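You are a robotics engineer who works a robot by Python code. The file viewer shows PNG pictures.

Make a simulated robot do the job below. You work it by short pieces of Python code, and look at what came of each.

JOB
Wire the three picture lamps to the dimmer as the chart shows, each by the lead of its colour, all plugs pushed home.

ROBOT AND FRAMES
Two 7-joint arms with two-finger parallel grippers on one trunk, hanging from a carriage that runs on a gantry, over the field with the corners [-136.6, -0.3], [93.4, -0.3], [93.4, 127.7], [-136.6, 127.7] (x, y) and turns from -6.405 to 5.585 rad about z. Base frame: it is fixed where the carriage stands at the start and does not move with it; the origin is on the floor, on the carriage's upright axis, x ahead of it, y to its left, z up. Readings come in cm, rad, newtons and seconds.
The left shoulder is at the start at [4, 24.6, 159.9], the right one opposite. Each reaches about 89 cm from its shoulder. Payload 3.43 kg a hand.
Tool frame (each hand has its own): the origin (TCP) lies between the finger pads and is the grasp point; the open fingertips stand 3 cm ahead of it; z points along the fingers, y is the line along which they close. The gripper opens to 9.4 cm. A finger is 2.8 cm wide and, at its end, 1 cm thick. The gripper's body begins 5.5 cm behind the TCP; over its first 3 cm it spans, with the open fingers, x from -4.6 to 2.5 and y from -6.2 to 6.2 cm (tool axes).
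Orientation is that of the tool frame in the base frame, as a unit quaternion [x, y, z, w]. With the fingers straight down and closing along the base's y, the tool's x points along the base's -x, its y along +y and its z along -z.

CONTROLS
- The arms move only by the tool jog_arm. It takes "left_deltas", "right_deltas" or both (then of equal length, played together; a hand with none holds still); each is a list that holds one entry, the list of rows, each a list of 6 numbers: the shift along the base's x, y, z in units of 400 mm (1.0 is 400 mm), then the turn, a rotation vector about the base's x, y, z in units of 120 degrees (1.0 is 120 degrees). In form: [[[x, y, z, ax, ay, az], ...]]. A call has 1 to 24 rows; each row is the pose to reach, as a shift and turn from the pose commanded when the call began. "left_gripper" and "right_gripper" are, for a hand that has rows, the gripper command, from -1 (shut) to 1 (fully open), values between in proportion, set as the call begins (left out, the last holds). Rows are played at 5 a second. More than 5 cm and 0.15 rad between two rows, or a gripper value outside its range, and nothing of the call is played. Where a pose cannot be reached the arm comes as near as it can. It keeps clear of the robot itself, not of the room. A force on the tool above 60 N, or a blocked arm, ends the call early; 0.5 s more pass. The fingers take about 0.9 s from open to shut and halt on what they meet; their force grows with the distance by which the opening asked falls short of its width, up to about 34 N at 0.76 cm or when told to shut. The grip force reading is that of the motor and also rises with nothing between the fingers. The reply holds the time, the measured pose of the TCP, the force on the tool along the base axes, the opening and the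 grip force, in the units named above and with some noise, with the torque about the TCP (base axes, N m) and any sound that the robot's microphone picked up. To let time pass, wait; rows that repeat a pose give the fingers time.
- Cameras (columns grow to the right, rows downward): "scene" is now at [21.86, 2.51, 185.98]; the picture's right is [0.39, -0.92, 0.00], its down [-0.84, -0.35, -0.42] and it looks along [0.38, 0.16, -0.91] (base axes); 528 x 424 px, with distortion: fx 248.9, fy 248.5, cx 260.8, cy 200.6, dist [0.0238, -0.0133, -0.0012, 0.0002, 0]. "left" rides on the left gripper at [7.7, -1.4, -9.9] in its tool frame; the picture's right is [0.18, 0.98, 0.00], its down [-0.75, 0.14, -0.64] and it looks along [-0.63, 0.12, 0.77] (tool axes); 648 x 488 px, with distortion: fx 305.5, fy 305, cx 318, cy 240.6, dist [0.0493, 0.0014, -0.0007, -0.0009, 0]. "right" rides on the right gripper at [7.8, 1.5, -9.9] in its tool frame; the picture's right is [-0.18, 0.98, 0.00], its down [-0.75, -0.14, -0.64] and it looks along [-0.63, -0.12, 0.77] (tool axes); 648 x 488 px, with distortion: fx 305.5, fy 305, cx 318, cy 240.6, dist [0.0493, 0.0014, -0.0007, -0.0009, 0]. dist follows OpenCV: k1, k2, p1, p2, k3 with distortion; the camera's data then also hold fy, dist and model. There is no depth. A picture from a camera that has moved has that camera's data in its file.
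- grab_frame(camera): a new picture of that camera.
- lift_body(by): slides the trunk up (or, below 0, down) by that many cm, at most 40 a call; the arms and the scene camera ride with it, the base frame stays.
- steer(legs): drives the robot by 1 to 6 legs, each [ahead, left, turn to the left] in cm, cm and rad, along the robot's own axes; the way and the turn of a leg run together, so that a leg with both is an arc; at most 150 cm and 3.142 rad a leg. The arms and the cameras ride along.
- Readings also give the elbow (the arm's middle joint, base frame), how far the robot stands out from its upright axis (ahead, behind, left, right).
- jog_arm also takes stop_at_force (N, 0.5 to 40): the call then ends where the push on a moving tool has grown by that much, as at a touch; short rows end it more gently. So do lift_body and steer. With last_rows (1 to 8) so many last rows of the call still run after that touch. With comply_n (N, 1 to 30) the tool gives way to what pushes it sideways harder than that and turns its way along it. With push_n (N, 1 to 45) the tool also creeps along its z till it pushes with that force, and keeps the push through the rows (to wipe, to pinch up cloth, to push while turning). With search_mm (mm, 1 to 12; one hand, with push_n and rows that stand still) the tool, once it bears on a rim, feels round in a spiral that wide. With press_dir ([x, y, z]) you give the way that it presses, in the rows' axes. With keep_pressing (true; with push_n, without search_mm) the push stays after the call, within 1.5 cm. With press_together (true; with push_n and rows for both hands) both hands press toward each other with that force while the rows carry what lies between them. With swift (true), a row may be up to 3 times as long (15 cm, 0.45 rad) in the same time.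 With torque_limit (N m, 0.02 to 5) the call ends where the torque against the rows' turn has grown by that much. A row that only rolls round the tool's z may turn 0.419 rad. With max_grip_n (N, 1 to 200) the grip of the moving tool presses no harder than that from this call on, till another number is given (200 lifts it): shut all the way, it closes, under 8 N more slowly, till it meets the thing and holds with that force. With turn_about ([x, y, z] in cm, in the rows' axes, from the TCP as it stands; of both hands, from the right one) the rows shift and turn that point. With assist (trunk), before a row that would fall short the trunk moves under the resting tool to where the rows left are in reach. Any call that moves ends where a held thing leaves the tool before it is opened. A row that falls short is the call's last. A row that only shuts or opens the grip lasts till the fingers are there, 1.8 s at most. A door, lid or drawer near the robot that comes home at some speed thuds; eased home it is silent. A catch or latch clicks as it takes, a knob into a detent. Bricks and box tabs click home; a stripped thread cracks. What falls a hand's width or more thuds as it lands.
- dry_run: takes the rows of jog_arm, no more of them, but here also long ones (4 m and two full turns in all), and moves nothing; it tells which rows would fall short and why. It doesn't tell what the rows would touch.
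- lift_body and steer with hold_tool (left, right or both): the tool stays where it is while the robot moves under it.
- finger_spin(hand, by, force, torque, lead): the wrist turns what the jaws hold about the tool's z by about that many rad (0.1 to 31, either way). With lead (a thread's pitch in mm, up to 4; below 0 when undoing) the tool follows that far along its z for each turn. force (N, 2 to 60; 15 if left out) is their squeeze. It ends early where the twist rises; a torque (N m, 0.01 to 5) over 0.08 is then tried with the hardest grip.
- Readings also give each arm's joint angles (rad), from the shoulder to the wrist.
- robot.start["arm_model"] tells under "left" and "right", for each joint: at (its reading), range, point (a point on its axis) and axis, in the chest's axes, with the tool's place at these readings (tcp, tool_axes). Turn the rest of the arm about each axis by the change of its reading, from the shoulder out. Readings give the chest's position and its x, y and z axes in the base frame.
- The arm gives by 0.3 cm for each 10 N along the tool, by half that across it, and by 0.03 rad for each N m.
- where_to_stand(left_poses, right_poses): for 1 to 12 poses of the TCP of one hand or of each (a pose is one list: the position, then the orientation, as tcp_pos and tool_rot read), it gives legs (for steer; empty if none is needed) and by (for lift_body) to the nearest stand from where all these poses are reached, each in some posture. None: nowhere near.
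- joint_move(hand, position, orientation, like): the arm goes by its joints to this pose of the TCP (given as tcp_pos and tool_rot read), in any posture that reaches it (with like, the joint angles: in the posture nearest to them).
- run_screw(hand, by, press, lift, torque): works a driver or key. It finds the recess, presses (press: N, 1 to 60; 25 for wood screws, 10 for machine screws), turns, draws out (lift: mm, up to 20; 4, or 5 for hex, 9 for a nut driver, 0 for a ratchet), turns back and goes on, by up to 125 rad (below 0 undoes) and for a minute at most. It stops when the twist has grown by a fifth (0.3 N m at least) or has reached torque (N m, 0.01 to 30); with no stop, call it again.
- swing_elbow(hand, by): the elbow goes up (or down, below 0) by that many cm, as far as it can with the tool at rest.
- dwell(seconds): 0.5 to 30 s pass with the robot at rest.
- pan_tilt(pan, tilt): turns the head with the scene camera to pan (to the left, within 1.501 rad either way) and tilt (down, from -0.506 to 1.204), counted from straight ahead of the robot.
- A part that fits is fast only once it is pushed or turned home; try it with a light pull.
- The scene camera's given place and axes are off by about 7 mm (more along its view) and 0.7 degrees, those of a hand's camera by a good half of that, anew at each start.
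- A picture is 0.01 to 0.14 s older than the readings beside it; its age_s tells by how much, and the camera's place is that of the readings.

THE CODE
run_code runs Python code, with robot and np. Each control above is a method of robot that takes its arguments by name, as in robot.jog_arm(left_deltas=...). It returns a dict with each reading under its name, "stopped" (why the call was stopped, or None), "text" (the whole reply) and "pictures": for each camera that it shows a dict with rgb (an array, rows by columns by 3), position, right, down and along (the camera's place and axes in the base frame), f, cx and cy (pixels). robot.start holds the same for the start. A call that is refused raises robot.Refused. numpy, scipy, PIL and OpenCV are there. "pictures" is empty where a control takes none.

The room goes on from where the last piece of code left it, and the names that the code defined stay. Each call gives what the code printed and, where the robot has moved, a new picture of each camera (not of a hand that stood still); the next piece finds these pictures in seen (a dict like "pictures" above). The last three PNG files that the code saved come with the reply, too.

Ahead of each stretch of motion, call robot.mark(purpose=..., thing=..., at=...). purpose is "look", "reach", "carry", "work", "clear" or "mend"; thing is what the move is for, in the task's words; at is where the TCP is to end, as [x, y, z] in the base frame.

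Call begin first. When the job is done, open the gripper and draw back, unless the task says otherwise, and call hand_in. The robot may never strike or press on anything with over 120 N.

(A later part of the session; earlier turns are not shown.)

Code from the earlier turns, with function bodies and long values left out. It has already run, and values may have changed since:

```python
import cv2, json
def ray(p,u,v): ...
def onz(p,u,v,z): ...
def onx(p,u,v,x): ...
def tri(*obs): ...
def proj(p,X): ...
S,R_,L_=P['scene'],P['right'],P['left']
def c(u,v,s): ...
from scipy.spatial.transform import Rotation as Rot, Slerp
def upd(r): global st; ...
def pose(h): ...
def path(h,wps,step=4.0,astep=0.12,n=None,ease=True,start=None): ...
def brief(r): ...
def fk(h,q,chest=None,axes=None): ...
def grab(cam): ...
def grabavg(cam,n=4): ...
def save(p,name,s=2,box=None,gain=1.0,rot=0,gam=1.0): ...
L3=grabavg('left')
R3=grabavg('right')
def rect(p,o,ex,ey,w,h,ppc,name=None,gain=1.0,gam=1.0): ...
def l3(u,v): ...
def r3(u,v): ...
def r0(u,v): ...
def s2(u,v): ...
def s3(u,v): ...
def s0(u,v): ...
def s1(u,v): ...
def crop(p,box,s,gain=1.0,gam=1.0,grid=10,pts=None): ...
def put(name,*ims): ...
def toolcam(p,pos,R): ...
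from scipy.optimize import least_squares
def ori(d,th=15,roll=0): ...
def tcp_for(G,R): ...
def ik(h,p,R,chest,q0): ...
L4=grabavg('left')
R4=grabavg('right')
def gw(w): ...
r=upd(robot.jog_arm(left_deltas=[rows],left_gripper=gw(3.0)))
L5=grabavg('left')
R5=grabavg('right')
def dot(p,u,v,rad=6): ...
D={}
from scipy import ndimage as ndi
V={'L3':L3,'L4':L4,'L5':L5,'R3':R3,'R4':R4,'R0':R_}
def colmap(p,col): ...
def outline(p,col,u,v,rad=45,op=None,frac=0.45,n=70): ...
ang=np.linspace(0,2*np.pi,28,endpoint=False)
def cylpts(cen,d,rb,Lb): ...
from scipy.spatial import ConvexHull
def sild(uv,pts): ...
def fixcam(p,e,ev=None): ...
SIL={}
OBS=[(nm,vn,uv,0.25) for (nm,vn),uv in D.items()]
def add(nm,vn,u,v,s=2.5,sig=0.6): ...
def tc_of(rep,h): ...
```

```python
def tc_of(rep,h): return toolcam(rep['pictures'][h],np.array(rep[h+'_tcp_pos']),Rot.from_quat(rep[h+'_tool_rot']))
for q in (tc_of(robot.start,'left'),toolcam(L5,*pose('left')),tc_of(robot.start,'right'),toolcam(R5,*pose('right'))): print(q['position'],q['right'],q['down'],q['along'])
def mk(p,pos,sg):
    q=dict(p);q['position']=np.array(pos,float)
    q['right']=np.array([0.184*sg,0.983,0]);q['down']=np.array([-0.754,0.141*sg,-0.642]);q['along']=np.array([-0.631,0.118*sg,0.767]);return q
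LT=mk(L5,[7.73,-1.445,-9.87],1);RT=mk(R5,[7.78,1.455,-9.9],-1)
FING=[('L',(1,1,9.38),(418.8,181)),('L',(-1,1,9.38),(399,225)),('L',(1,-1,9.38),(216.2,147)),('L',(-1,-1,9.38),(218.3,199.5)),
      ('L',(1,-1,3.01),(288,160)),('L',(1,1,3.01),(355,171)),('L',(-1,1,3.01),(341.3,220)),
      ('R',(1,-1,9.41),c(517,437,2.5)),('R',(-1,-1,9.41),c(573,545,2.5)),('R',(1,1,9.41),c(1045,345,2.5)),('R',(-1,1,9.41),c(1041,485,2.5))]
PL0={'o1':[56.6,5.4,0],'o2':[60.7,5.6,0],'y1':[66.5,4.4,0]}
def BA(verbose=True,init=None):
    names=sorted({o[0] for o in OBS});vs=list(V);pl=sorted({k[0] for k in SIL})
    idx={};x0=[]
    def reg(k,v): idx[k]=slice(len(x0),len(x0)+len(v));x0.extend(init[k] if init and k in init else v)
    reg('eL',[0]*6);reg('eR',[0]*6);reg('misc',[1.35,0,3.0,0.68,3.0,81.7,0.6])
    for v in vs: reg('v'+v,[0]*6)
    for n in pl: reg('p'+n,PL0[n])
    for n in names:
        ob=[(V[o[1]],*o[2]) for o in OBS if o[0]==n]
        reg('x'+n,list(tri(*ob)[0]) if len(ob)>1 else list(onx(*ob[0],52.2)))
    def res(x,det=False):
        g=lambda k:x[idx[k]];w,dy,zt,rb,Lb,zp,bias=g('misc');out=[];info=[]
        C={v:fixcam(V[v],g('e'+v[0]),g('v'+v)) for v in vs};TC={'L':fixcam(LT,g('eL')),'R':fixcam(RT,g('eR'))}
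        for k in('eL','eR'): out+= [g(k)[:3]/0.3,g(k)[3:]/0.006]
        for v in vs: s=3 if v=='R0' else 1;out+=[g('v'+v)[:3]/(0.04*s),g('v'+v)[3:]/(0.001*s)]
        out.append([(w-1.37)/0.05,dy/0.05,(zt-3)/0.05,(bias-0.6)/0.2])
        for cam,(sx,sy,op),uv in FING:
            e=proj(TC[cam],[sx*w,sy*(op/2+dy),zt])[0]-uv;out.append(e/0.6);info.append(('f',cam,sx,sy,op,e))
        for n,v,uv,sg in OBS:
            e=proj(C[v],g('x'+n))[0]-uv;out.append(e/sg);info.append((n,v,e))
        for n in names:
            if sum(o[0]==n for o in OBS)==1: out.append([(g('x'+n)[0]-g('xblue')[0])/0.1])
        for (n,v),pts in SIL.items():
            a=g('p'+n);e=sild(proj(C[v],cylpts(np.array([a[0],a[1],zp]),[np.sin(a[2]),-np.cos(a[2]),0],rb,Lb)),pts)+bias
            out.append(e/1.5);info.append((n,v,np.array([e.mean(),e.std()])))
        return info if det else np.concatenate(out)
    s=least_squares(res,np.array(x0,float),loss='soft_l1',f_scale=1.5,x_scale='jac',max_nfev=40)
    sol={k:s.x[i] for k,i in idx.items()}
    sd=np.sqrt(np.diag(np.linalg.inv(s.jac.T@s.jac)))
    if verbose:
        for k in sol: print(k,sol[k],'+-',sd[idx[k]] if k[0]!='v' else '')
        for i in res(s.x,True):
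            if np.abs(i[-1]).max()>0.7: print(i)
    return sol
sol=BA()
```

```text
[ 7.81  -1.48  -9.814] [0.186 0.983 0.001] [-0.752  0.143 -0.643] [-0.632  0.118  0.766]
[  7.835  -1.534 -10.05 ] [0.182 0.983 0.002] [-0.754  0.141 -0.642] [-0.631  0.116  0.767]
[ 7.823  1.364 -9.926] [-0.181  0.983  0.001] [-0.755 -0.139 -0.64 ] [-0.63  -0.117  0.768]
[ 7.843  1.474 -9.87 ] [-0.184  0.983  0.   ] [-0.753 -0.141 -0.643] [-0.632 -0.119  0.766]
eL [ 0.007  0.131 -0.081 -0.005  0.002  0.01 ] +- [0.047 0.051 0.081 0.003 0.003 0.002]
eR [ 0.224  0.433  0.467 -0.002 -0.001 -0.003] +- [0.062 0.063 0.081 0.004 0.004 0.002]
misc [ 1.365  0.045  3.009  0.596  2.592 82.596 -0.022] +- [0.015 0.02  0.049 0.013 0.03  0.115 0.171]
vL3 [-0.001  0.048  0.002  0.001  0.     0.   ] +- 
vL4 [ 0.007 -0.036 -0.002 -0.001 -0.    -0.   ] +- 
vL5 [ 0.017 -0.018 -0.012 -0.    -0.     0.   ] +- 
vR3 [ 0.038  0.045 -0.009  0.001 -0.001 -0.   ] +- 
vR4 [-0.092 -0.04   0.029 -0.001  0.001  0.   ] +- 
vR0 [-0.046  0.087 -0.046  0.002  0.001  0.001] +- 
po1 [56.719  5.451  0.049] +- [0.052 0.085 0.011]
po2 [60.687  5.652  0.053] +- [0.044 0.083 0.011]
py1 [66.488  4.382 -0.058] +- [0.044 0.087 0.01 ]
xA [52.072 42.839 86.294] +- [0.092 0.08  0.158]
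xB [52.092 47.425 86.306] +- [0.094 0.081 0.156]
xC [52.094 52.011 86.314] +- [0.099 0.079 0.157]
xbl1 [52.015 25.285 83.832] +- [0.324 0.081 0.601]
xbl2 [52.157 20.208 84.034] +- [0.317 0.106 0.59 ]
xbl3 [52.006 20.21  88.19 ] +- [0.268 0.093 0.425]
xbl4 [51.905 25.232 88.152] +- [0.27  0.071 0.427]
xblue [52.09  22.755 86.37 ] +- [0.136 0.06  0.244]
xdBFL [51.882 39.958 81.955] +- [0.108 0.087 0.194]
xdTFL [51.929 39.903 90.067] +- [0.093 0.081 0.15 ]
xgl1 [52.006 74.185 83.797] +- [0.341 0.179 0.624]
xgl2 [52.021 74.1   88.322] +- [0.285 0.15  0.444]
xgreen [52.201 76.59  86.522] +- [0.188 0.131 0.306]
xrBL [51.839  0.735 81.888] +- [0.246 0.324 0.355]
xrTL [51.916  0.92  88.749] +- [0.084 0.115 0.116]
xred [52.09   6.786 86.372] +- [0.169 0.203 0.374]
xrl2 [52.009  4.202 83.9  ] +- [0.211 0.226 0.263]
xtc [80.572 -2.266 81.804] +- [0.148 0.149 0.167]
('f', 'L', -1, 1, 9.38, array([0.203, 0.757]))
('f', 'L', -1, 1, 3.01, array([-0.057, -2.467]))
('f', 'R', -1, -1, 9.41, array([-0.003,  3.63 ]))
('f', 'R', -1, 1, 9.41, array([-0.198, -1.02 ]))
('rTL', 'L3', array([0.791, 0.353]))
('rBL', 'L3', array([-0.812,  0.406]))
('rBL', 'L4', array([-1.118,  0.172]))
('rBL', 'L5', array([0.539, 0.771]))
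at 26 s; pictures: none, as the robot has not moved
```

```python
LT=mk(L5,[7.77,-1.47,-9.89],1);RT=mk(R5,[7.79,1.46,-9.89],-1)
FING[6]=('L',(-1,1,3.01),(341.6,217.3))
sol=BA(verbose=False,init=sol);print(sol['eL'],sol['misc'],sol['py1'])
def camM(p):
    M=np.stack([p['right'],p['down'],p['along']],1).astype(float);U,_,Vt=np.linalg.svd(M);return U@Vt
def toolpic(p,T=None):
    T=T or LT
    R=camM(p)@camM(T).T
    return np.array(p['position'],float)-R@T['position'],Rot.from_matrix(R)
def cl(p): return fixcam(p,sol['eL'])
def cr(p): return fixcam(p,sol['eR'])
ZG=2.82;FRONT=1.62;LB=2.6
def grasp_pose(cx,cy,yaw,roll=0,zp=None):
    d=np.array([np.sin(yaw),-np.cos(yaw),0]);R=ori(d,15,roll)
    G=np.array([cx,cy,zp if zp else sol['misc'][5]])-d*(FRONT-LB/2)
    return tcp_for(G,R),R
cur=toolpic(L5);print(cur[0],pose('left')[0])
pg,Rg=grasp_pose(*sol['py1']);print(pg)
rows=path('left',[(pg-Rg.apply([0,0,1.5]),Rg)],start=cur,n=3)+path('left',[(pg-Rg.apply([0,0,.5]),Rg)],start=cur,n=1)+path('left',[(pg-Rg.apply([0,0,.15]),Rg)],start=cur,n=1)+path('left',[(pg,Rg)],start=cur,n=1)
r=upd(robot.jog_arm(left_deltas=[rows],stop_at_force=4));brief(r)
L6=grabavg('left');print(toolpic(L6)[0],(toolpic(L6)[1]*Rg.inv()).as_rotvec())
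a=sol['py1'];pts=proj(cl(L6),cylpts(np.array([a[0],a[1],sol['misc'][5]]),[np.sin(a[2]),-np.cos(a[2]),0],0.6,2.6))
put('a.png',crop(L6,(240,120,410,260),8,gain=1.6,pts=pts))
```

```text
[ 0.015  0.181 -0.078 -0.004  0.002  0.01 ] [ 1.359  0.055  3.011  0.596  2.591 82.627 -0.024] [66.494  4.364 -0.058]
[66.553  7.131 89.725] [66.65  7.03 89.59]
[66.555  5.412 85.351]
stopped : None | time_s : 28.4 | left_tcp_pos : [66.7, 5.16, 85.29] | left_tool_rot : [0.72, 0.682, -0.095, 0.089] | left_force : [1.8, -0.2, 1.4] | left_ft_torque : [-0.01, -0.02, -0.02] | left_grip_width : 3.0 | left_finger_force : 0.0 | left_joint angles : [-0.412, 0.04, 0.159, 1.674, 0.442, -1.192, 0.972] | left_elbow : [98.81, 18.87, 116.67] | right_tcp_pos : [60.89, 68.55, 100.24] | right_tool_rot : [1.0, -0.001, 0.0, 0.0] | right_force : [-0.9, 0.2, 0.5] | right_ft_torque : [0.0, -0.01, 0.0] | right_grip_width : 9.41 | right_finger_force : 0.0 | right_joint angles : [-0.335, -0.101, 0.089, 2.089, -0.361, -1.758, 0.239] | right_elbow : [96.59, 66.96, 116.08] | left joints allow a turn about the tool's z of : [6.283, -0.873] | trunk travel left (down, up) : [-64.1, 14.0] | robot x, y, heading : [92.43, 45.29, 3.143] | stands out : [36.1, 13.6, 43.3, 30.9] | chest position : [92.32, 45.36, 148.79] | head pan, tilt : [-0.002, 1.098] | 
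[66.718  5.234 85.345] [0.    0.001 0.006]
at 28 s; pictures: scene, left, a.png
```

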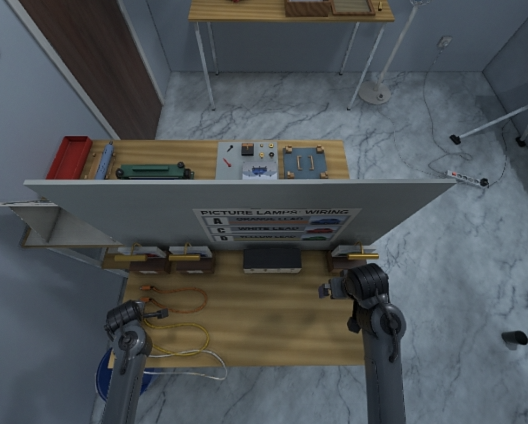

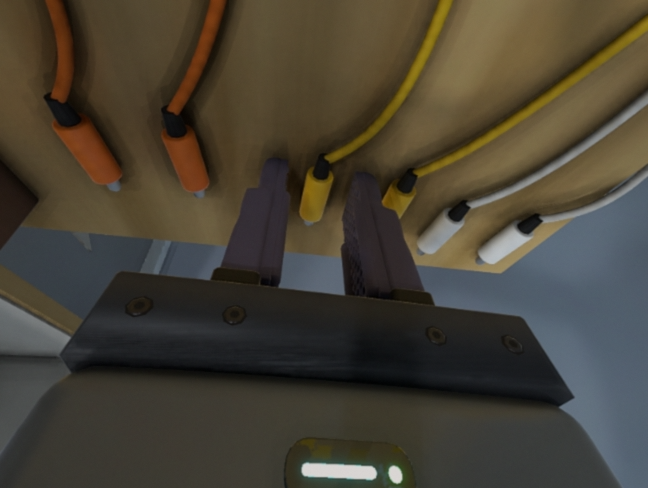

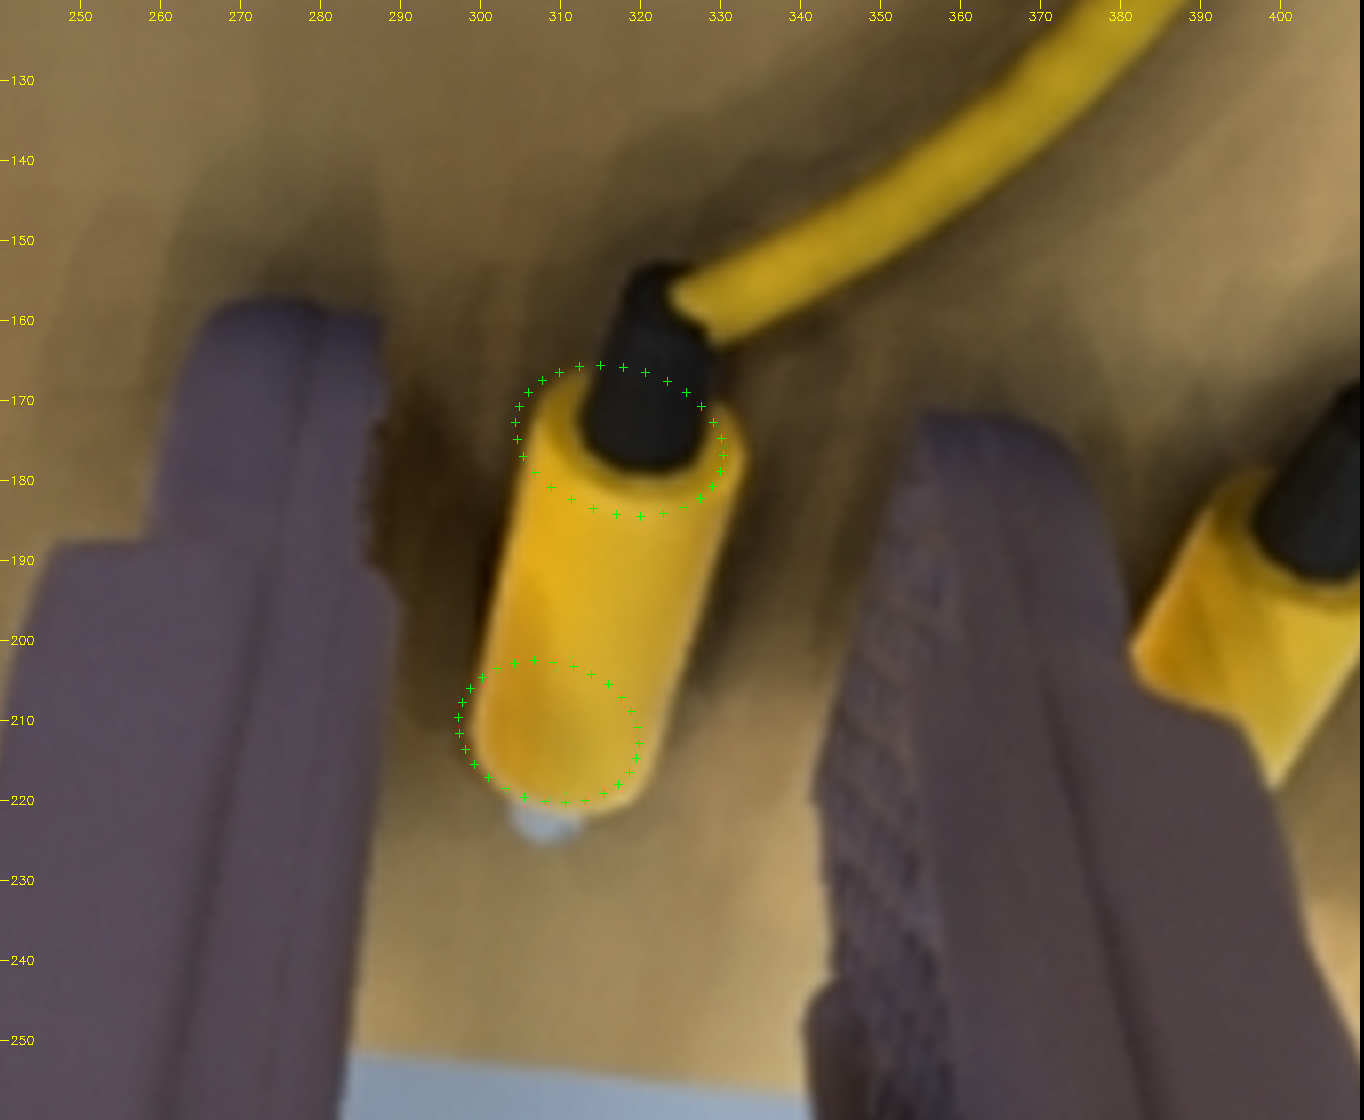

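```python
def drow(dp,rv=(0,0,0)): return [float(x) for x in np.concatenate([np.array(dp,float)/40,np.array(rv,float)/np.radians(120)])]
r=upd(robot.jog_arm(left_deltas=[[drow([-0.05,0.18,0.02])]*4],left_gripper=-1));brief(r)
L7=grabavg('left');print(toolpic(L7)[0])
put('a.png',crop(L7,(240,120,410,260),8,gain=1.6))
```

```text
stopped : None | time_s : 29.2 | left_tcp_pos : [66.67, 5.47, 85.34] | left_tool_rot : [0.723, 0.679, -0.095, 0.089] | left_force : [-0.6, 0.1, 0.7] | left_mean force : [-0.06, -0.08, 0.11] | left_ft_torque : [-0.02, 0.02, -0.01] | left_grip_width : 1.07 | left_finger_force : 34.3 | left_joint angles : [-0.412, 0.042, 0.152, 1.676, 0.443, -1.19, 0.97] | left_elbow : [99.09, 18.77, 116.45] | right_tcp_pos : [60.87, 68.56, 100.24] | right_tool_rot : [1.0, -0.001, 0.0, 0.0] | right_force : [0.0, 0.2, -0.6] | right_mean force : [-0.21, 0.14, 0.07] | right_ft_torque : [0.01, 0.01, 0.0] | right_grip_width : 9.41 | right_finger_force : 0.1 | right_joint angles : [-0.335, -0.101, 0.089, 2.091, -0.361, -1.758, 0.239] | right_elbow : [96.59, 66.96, 116.08] | left joints allow a turn about the tool's z of : [6.283, -0.873] | trunk travel left (down, up) : [-64.1, 14.0] | robot x, y, heading : [92.43, 45.29, 3.143] | stands out : [36.2, 13.6, 43.1, 30.9] | chest position : [92.31, 45.37, 148.78] | head pan, tilt : [-0.002, 1.1] | 
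[66.68   5.296 85.276]
at 29 s; pictures: scene, left, a.png
```

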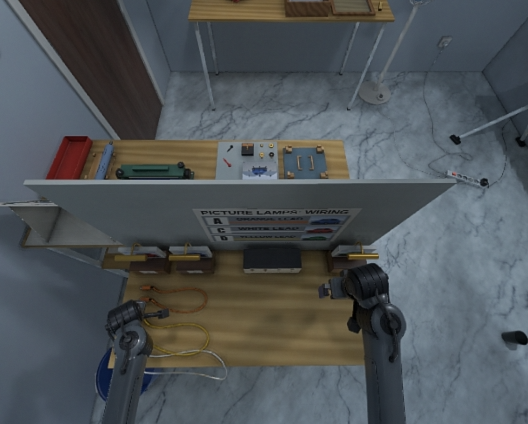

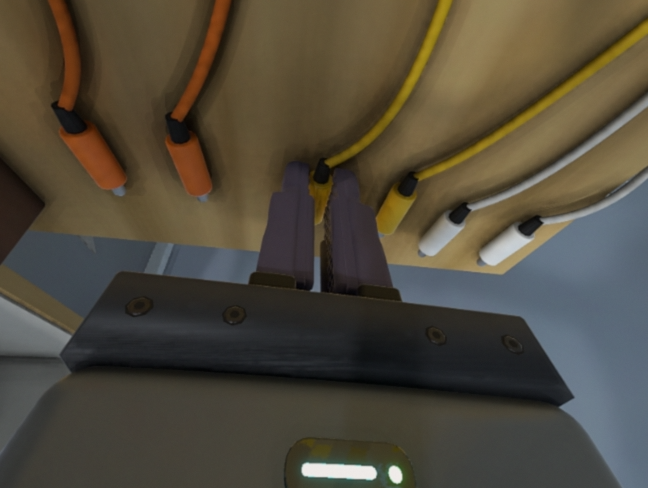

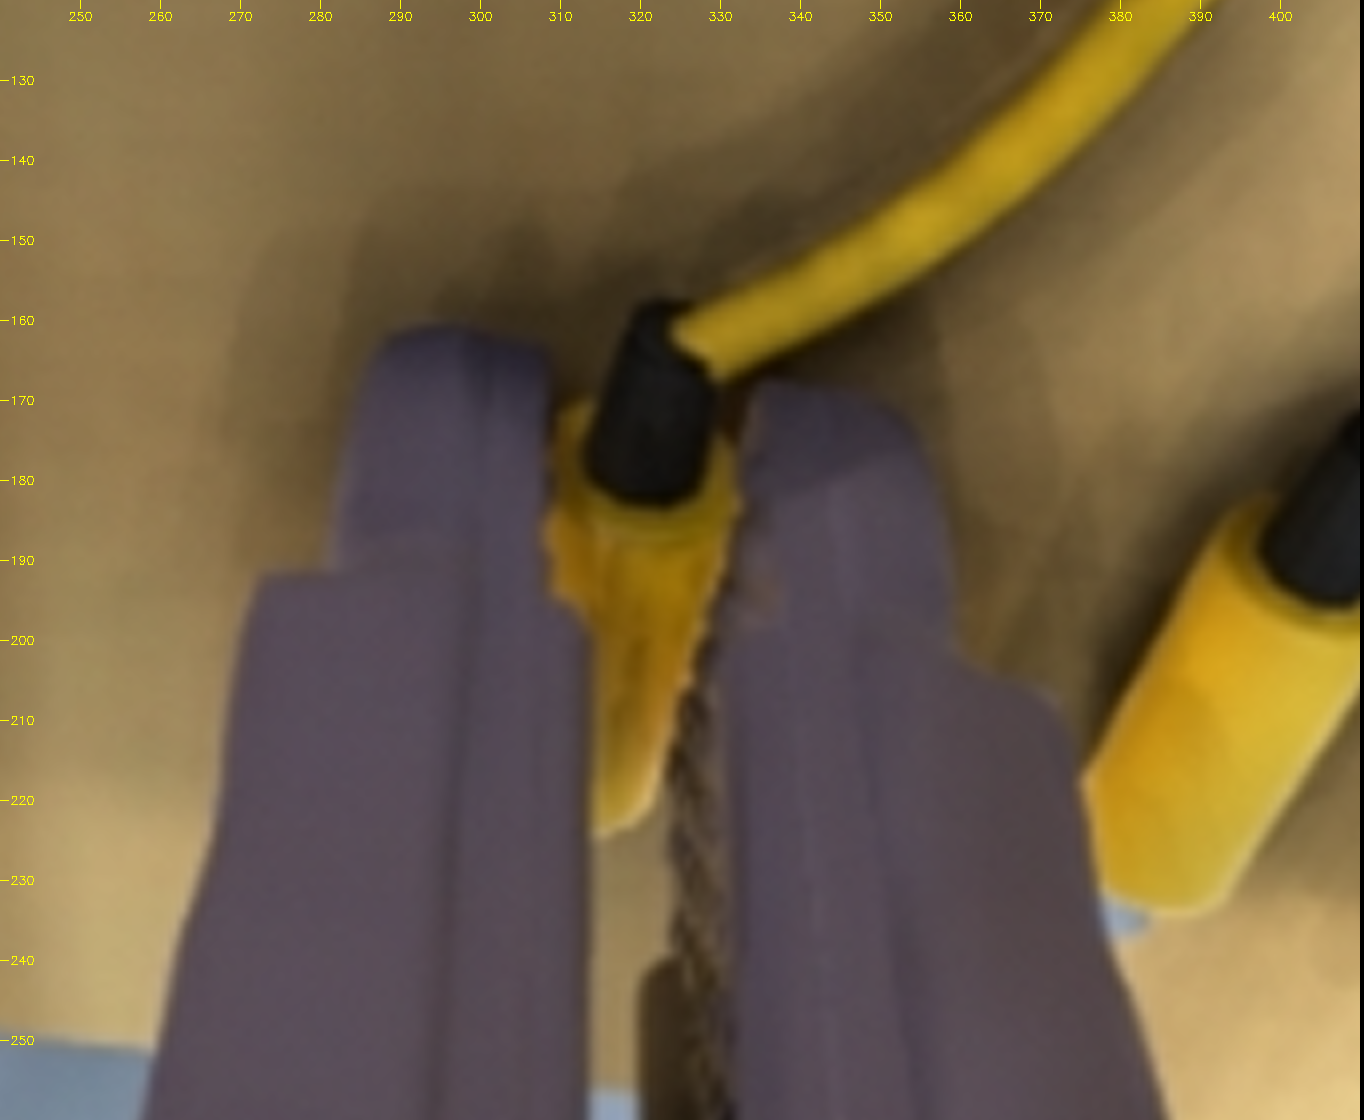

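```python
def tool(p=None):
    p=p or grab('left');a,Ra=toolpic(p);b,Rb=pose('left')
    return (a+b)/2,Slerp([0,1],Rot.concatenate([Ra,Rb]))(0.5)
S7=grabavg('scene')
put('a.png',crop(R_,(480,110,630,200),8,gain=1.0))
put('b.png',crop(S7,(100,270,260,400),8,gain=1.5))
cur=tool(L7)
def mid(Ra,Rb,t): return Slerp([0,1],Rot.concatenate([Ra,Rb]))(t)
Rs=ori([-1,0,0])
wps=[(cur[0]+[0,0.3,3.0],cur[1]),([65.5,11,95],mid(cur[1],Rs,0.25)),([64,26,97],mid(cur[1],Rs,0.75)),([61.5,46.5,94],Rs)]
rows=path('left',wps,start=cur,step=3.5,astep=0.12)
print(len(rows),robot.dry_run(left_deltas=[rows])['text'])
```

```text
18 every row is in reach
at 29 s; pictures: scene, a.png, b.png
```

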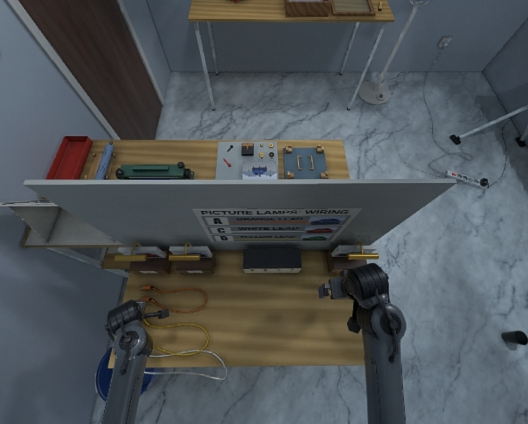

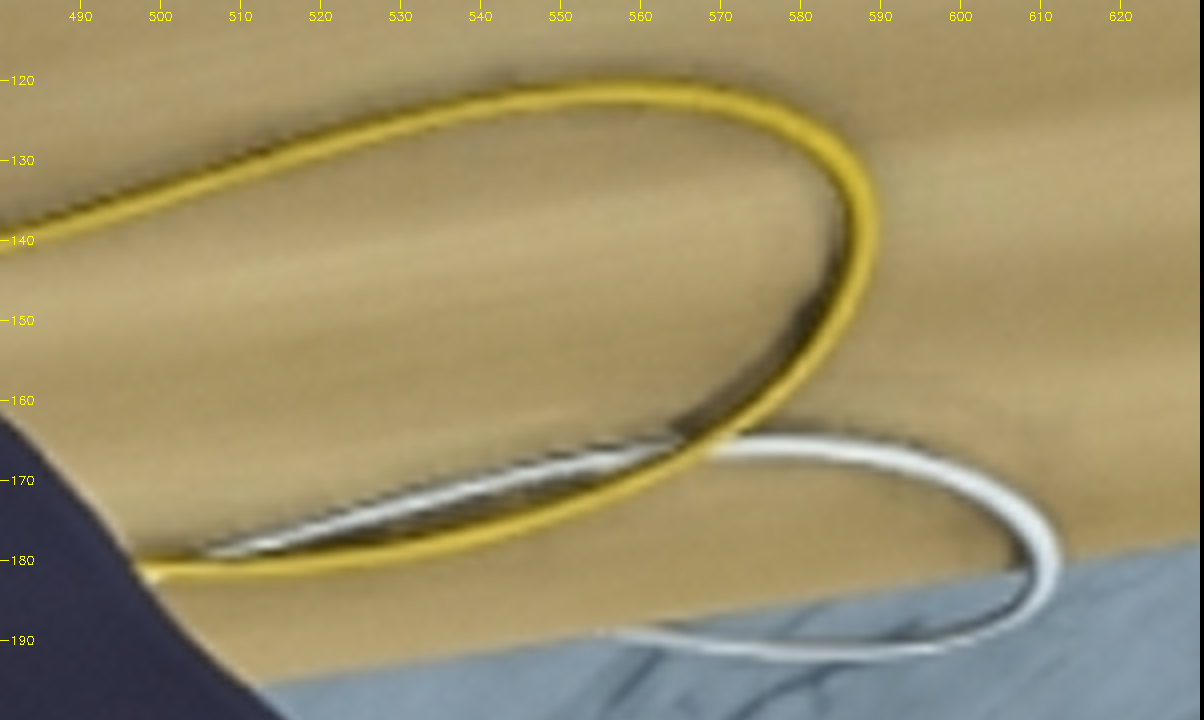

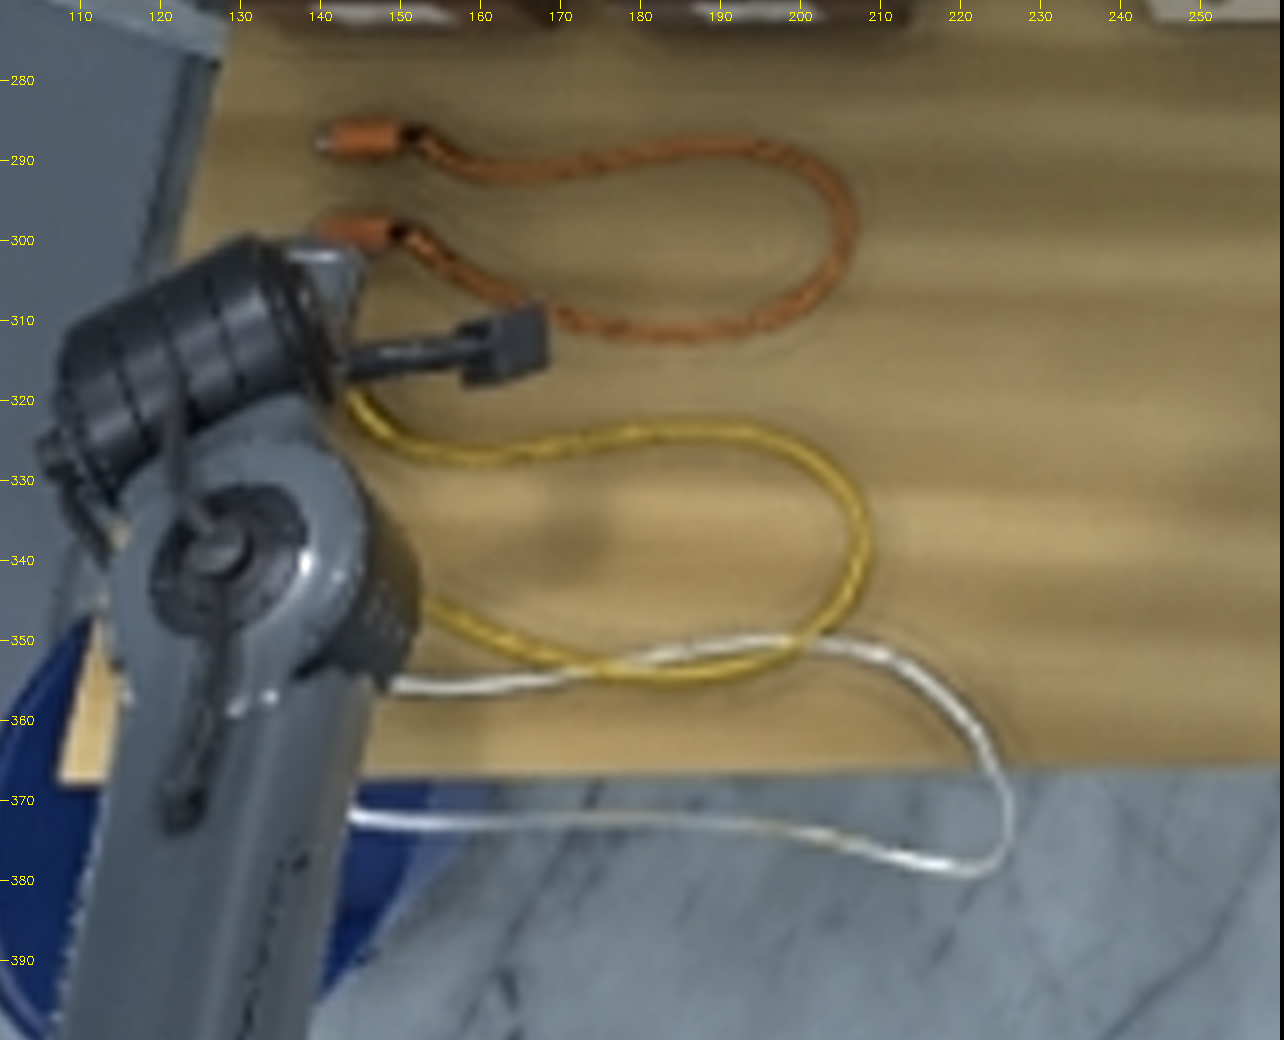

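```python
wps=[(cur[0]+[0,0.2,3.0],cur[1]),([65,9,98],mid(cur[1],Rs,0.25)),([63,24,100.5],mid(cur[1],Rs,0.75)),([61.5,46.5,95],Rs)]
rows=path('left',wps,start=cur,step=3.3,astep=0.12)
d=robot.dry_run(left_deltas=[rows])['text'];print(len(rows),d)
if 'every row' in d:
    robot.mark(purpose="carry",thing="yellow lead's plug to the green car's lamp",at=[55.8,76.6,89.1])
    r=upd(robot.jog_arm(left_deltas=[rows]));brief(r)
    L8=grabavg('left');R8=grabavg('right');S8=grabavg('scene')
    put('a.png',crop(S8,(100,240,380,400),5,gain=1.5))
    put('b.png',crop(L8,(150,60,520,300),4,gain=1.4))
    put('c.png',crop(R8,(400,0,648,260),5,gain=1.7))
```

```text
19 every row is in reach
stopped : None | time_s : 33.5 | left_tcp_pos : [61.43, 46.53, 94.71] | left_tool_rot : [0.991, 0.003, -0.132, 0.0] | left_force : [0.4, 0.0, 0.2] | left_ft_torque : [-0.03, 0.0, 0.0] | left_grip_width : 1.07 | left_finger_force : 34.0 | left_joint angles : [0.12, 0.272, -1.143, 1.77, 0.173, -1.463, 0.993] | left_elbow : [83.0, 14.54, 116.21] | right_tcp_pos : [60.88, 68.55, 100.24] | right_tool_rot : [1.0, -0.001, 0.0, 0.0] | right_force : [-1.1, 0.5, 0.1] | right_ft_torque : [0.0, -0.01, 0.0] | right_grip_width : 9.41 | right_finger_force : 0.1 | right_joint angles : [-0.335, -0.101, 0.089, 2.089, -0.361, -1.758, 0.239] | right_elbow : [96.59, 66.96, 116.08] | left joints allow a turn about the tool's z of : [6.283, -3.142] | trunk travel left (down, up) : [-64.1, 14.0] | robot x, y, heading : [92.43, 45.29, 3.143] | stands out : [36.2, 10.5, 37.9, 30.9] | chest position : [92.32, 45.37, 148.78] | head pan, tilt : [-0.002, 1.1] |
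at 35 s; pictures: scene, left, a.png, b.png, c.png
```

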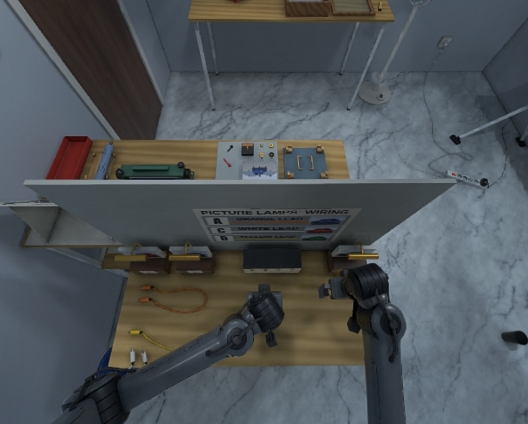

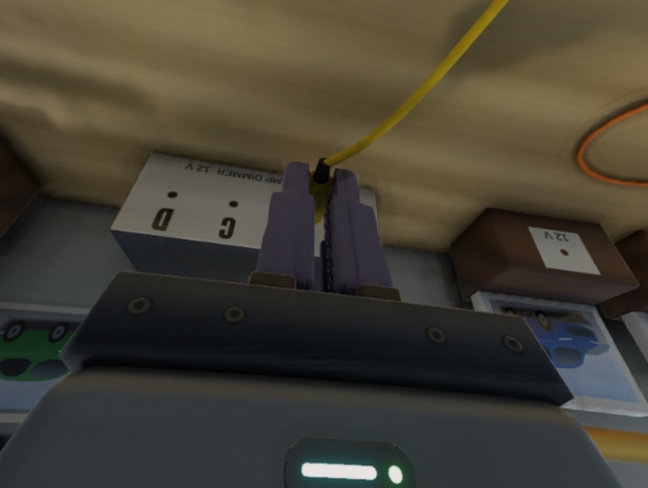

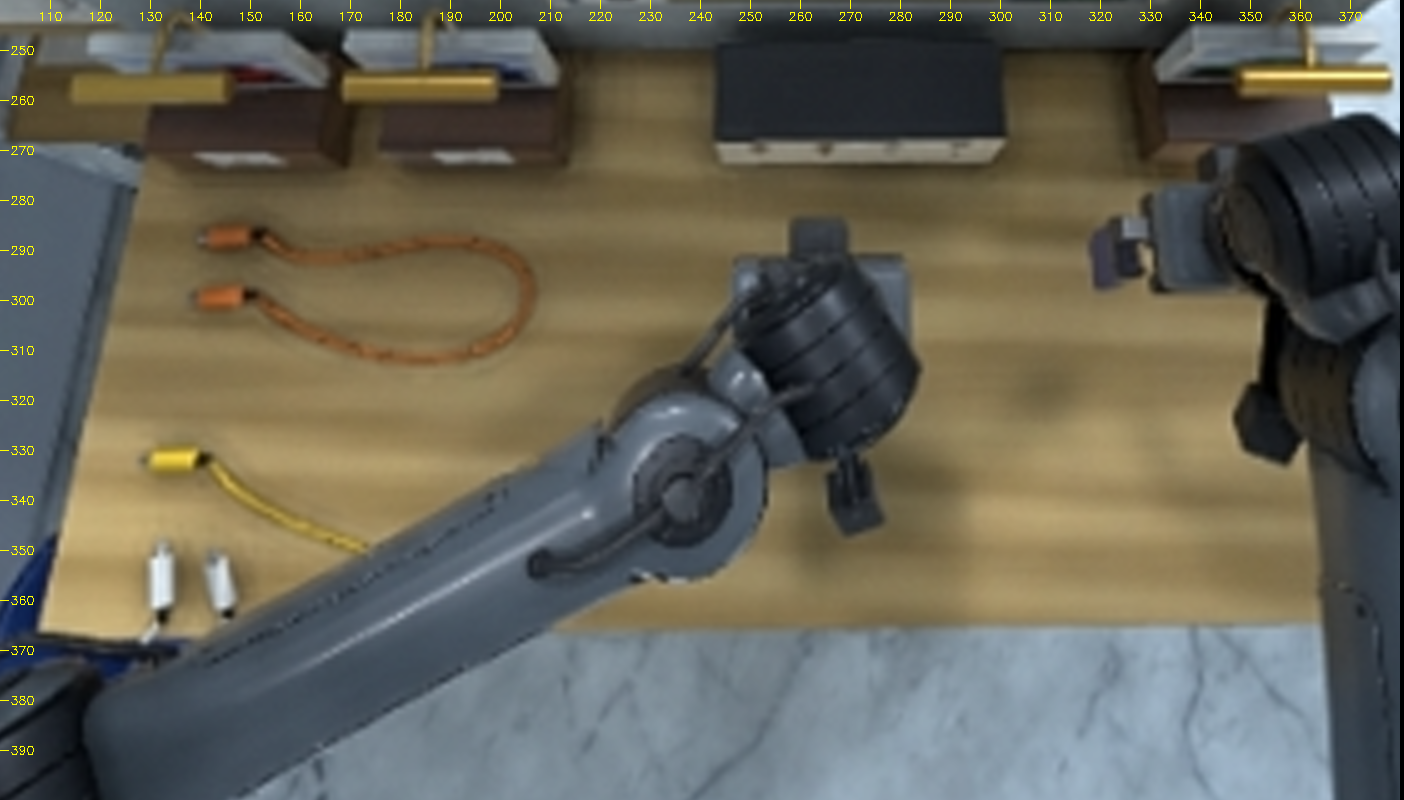

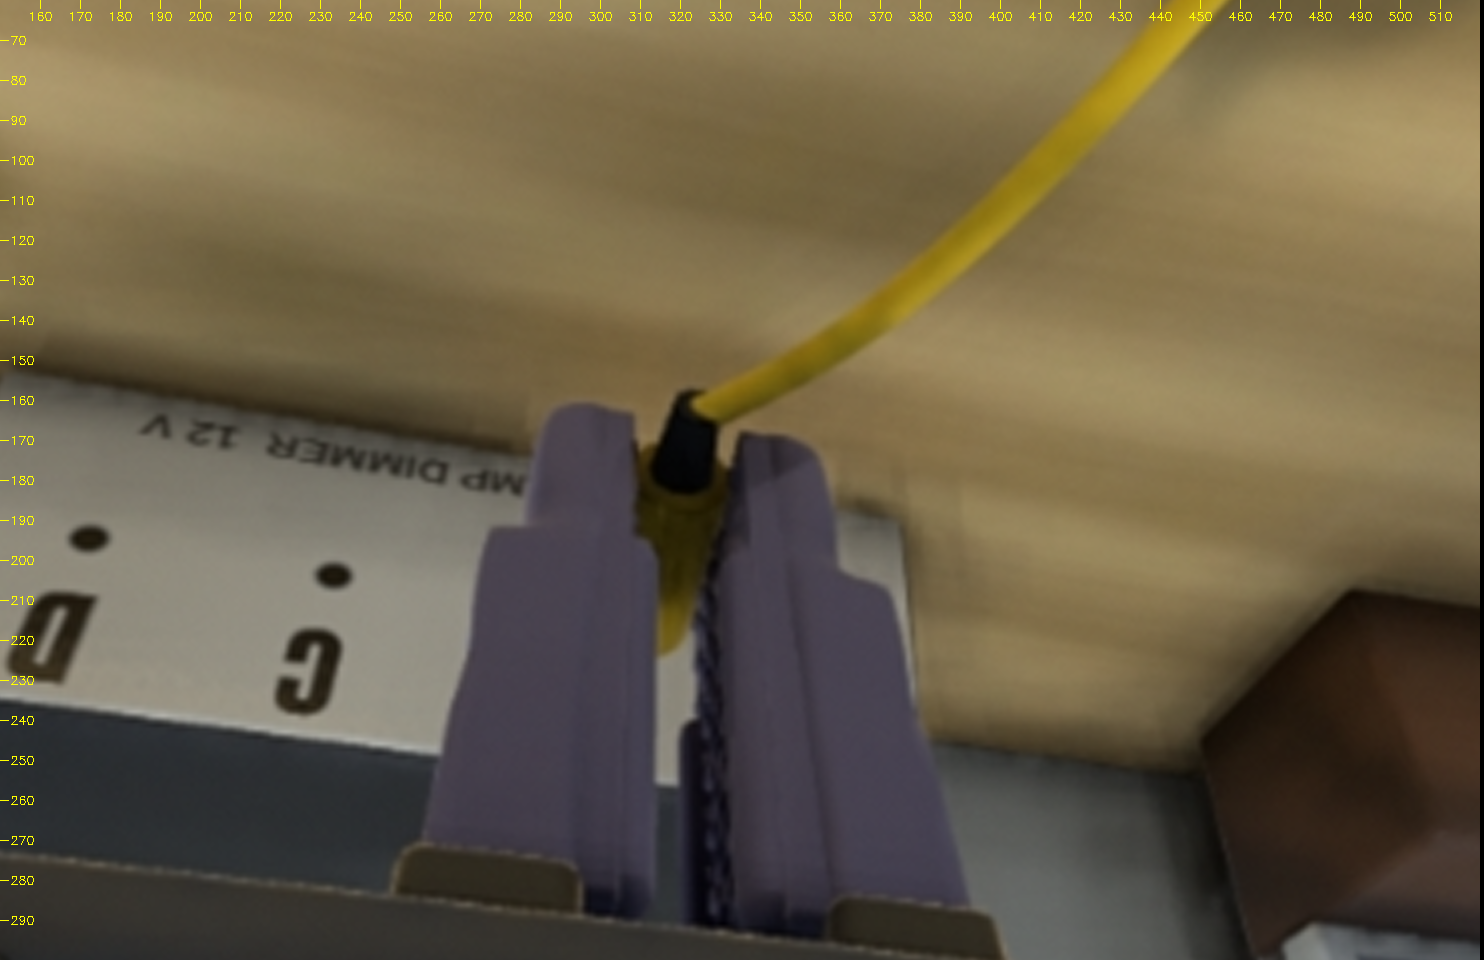

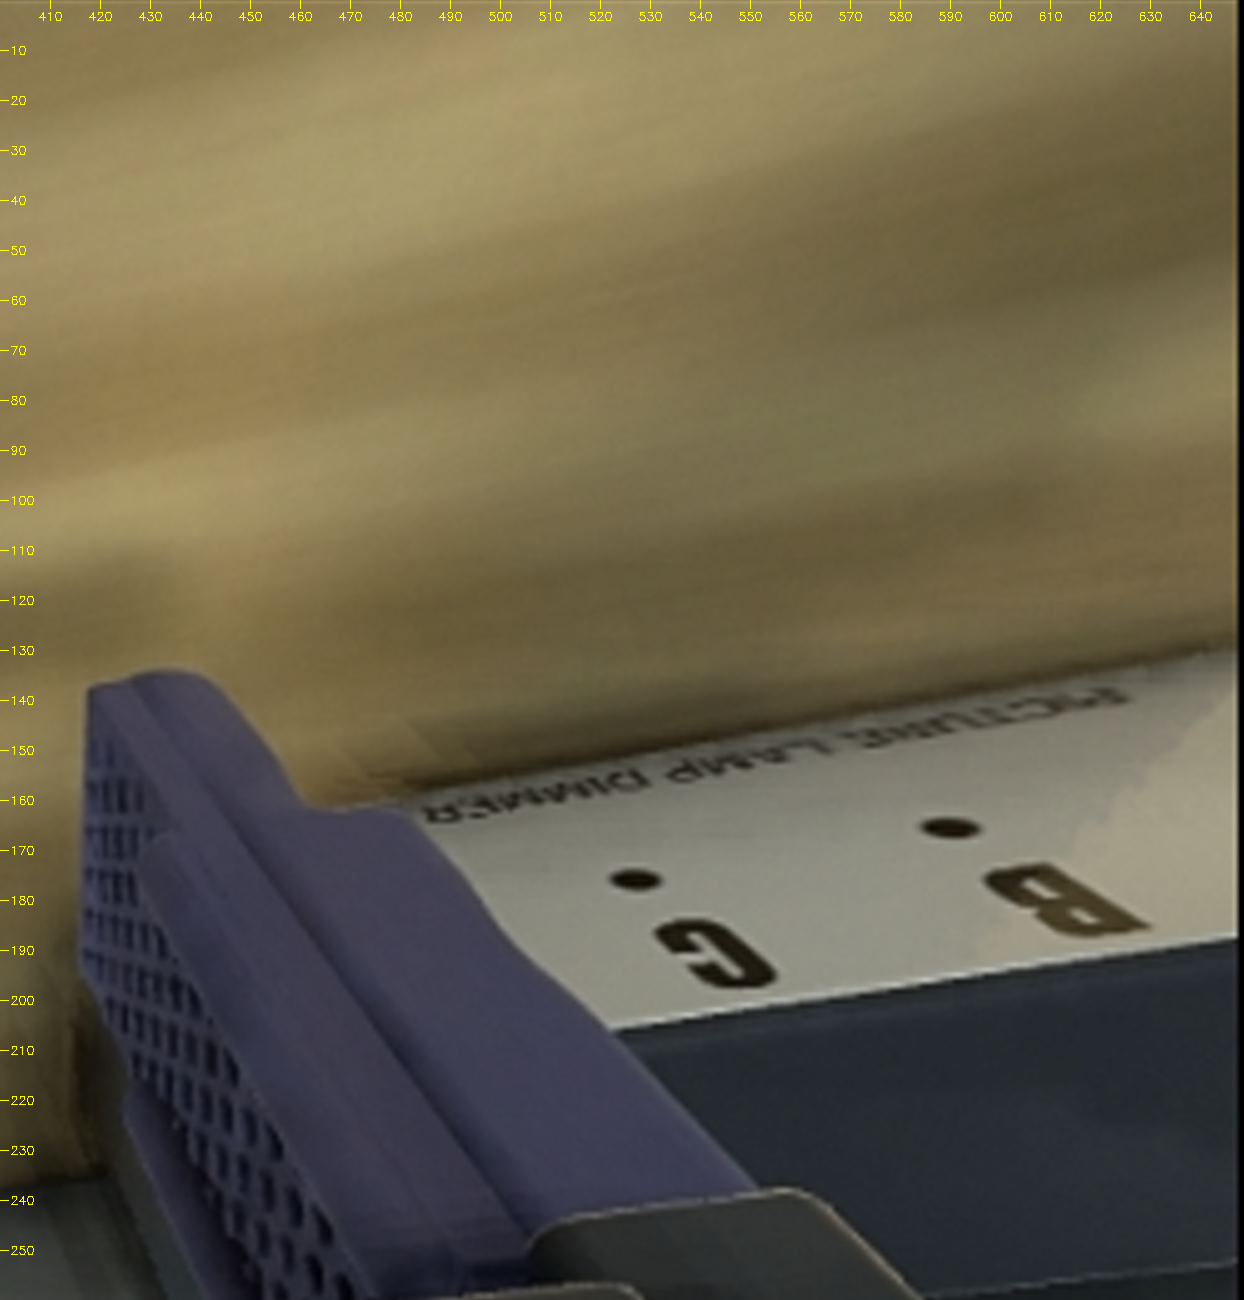

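```python
S9=grabavg('scene');Sa=seen['scene']
put('a.png',crop(S8,(100,320,190,400),8,gain=1.5),crop(S9,(100,320,190,400),8,gain=1.5))
def cen(p,u,v,rad=4):
    m=colmap(p,'w')[int(v)-9:int(v)+10,int(u)-rad:int(u)+rad+1];m=np.clip(m-np.percentile(m,40)-15,0,None)
    yy,xx=np.mgrid[int(v)-9:int(v)+10,int(u)-rad:int(u)+rad+1];return (m*xx).sum()/m.sum(),(m*yy).sum()/m.sum()
for p in (S8,Sa,S9): print(cen(p,132,355),cen(p,144,355),p.get('age_s'))
for uv in [(132,355),(132,362),(144,355),(145,363),(140,367),(107,367),(135,332)]: print(uv,onz(S9,*uv,82.6))
print('orange ref',onz(S9,145.5,287.3,82.6),sol['po1'])
```

```text
(np.float64(132.14843936939727), np.float64(355.9241985839667)) (np.float64(144.0577546292405), np.float64(356.78561319044667)) 0.127
(np.float64(132.06464786295277), np.float64(355.8912569422351)) (np.float64(143.93782869836258), np.float64(356.9420300873623)) 0.117
(np.float64(132.05515630663643), np.float64(355.9504610386789)) (np.float64(143.6444031384349), np.float64(356.63910030814907)) 0.117
(132, 355) [76.969  4.865 82.6  ]
(132, 362) [78.833  5.301 82.6  ]
(144, 355) [76.987  8.638 82.6  ]
(145, 363) [79.114  9.401 82.6  ]
(140, 367) [80.151  8.077 82.6  ]
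(107, 367) [80.116 -2.116 82.6  ]
(135, 332) [70.556  4.335 82.6  ]
orange ref [56.627  4.813 82.6  ] [56.727  5.434  0.05 ]
at 35 s; pictures: a.png
```

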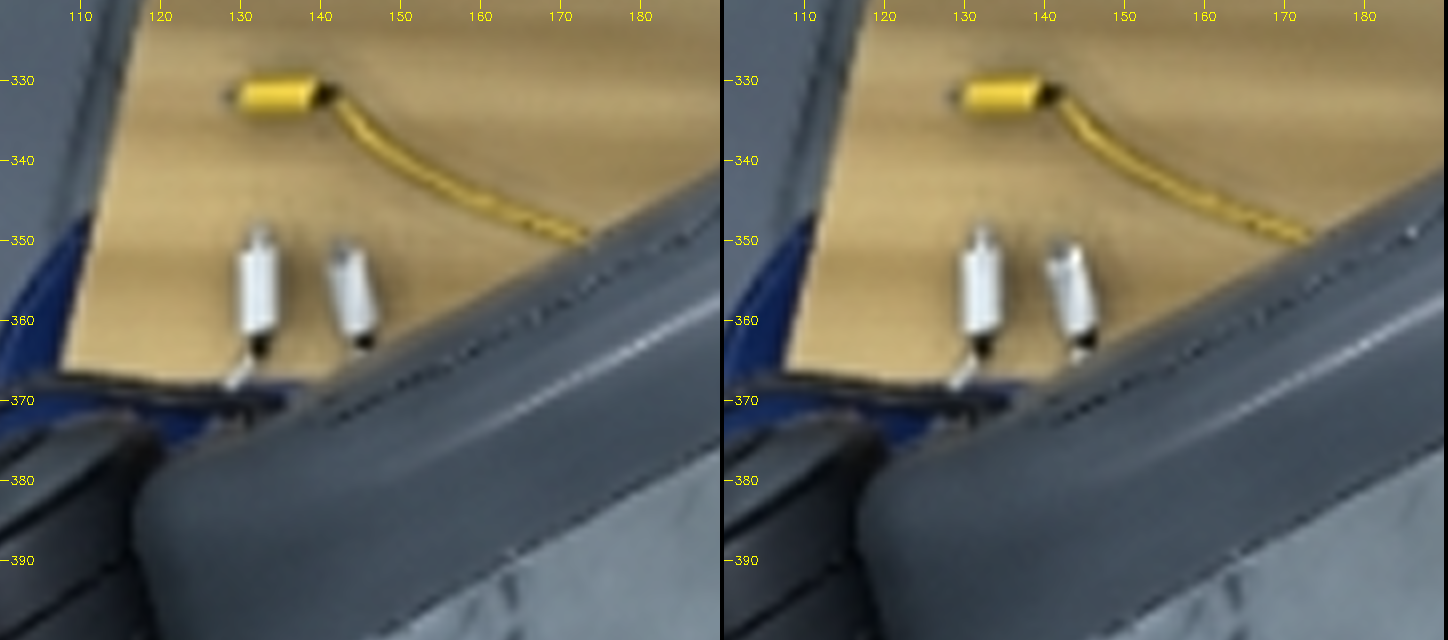

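```python
V['L8']=L8;V['R8']=R8
for nm,vn,p,uv in [('D','L8',L8,(172,194.5)),('C','L8',L8,(233.3,204)),('blue','L8',L8,(564.5,252.5)),('C','R8',R8,(527,176)),('B','R8',R8,(590,165.5))]:
    OBS.append((nm,vn,dot(p,*uv,rad=9 if nm!='blue' else 8),0.25));print(OBS[-1])
r=upd(robot.steer(legs=[[0,-30,0]]));brief(r)
L9=grabavg('left');R9=grabavg('right');S10=grabavg('scene')
put('a.png',crop(S10,(0,240,330,400),4.5,gain=1.5))
put('b.png',crop(L9,(150,100,520,320),4,gain=1.6))
put('c.png',crop(R9,(400,0,648,260),5,gain=1.7))
```

```text
('D', 'L8', (172.21837430031638, 194.52144073983936), 0.25)
('C', 'L8', (233.33988948146248, 203.78721968772086), 0.25)
('blue', 'L8', (564.2243111171441, 252.02567191529798), 0.25)
('C', 'R8', (527.0895870124897, 175.91979616587588), 0.25)
('B', 'R8', (589.9823469503226, 165.556863188865), 0.25)
stopped : None | time_s : 37.5 | left_tcp_pos : [61.43, 76.6, 94.82] | left_tool_rot : [0.991, 0.004, -0.132, 0.0] | left_force : [-0.1, -0.1, -0.7] | left_ft_torque : [0.01, 0.05, 0.01] | left_grip_width : 1.07 | left_finger_force : 34.0 | left_joint angles : [0.122, 0.272, -1.145, 1.772, 0.173, -1.464, 0.995] | left_elbow : [82.89, 44.32, 115.89] | right_tcp_pos : [60.79, 98.71, 100.22] | right_tool_rot : [1.0, 0.0, 0.0, 0.0] | right_force : [-0.1, -0.1, 0.8] | right_ft_torque : [-0.02, 0.02, -0.01] | right_grip_width : 9.41 | right_finger_force : 0.0 | right_joint angles : [-0.335, -0.101, 0.089, 2.089, -0.361, -1.758, 0.239] | right_elbow : [96.62, 97.03, 116.17] | trunk travel left (down, up) : [-64.2, 13.9] | robot x, y, heading : [92.28, 75.36, -3.144] | stands out : [36.2, 10.5, 37.9, 30.9] | chest position : [92.37, 75.55, 148.9] | head pan, tilt : [-0.002, 1.1] |
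at 37 s; pictures: scene, right, left, a.png, b.png, c.png
```

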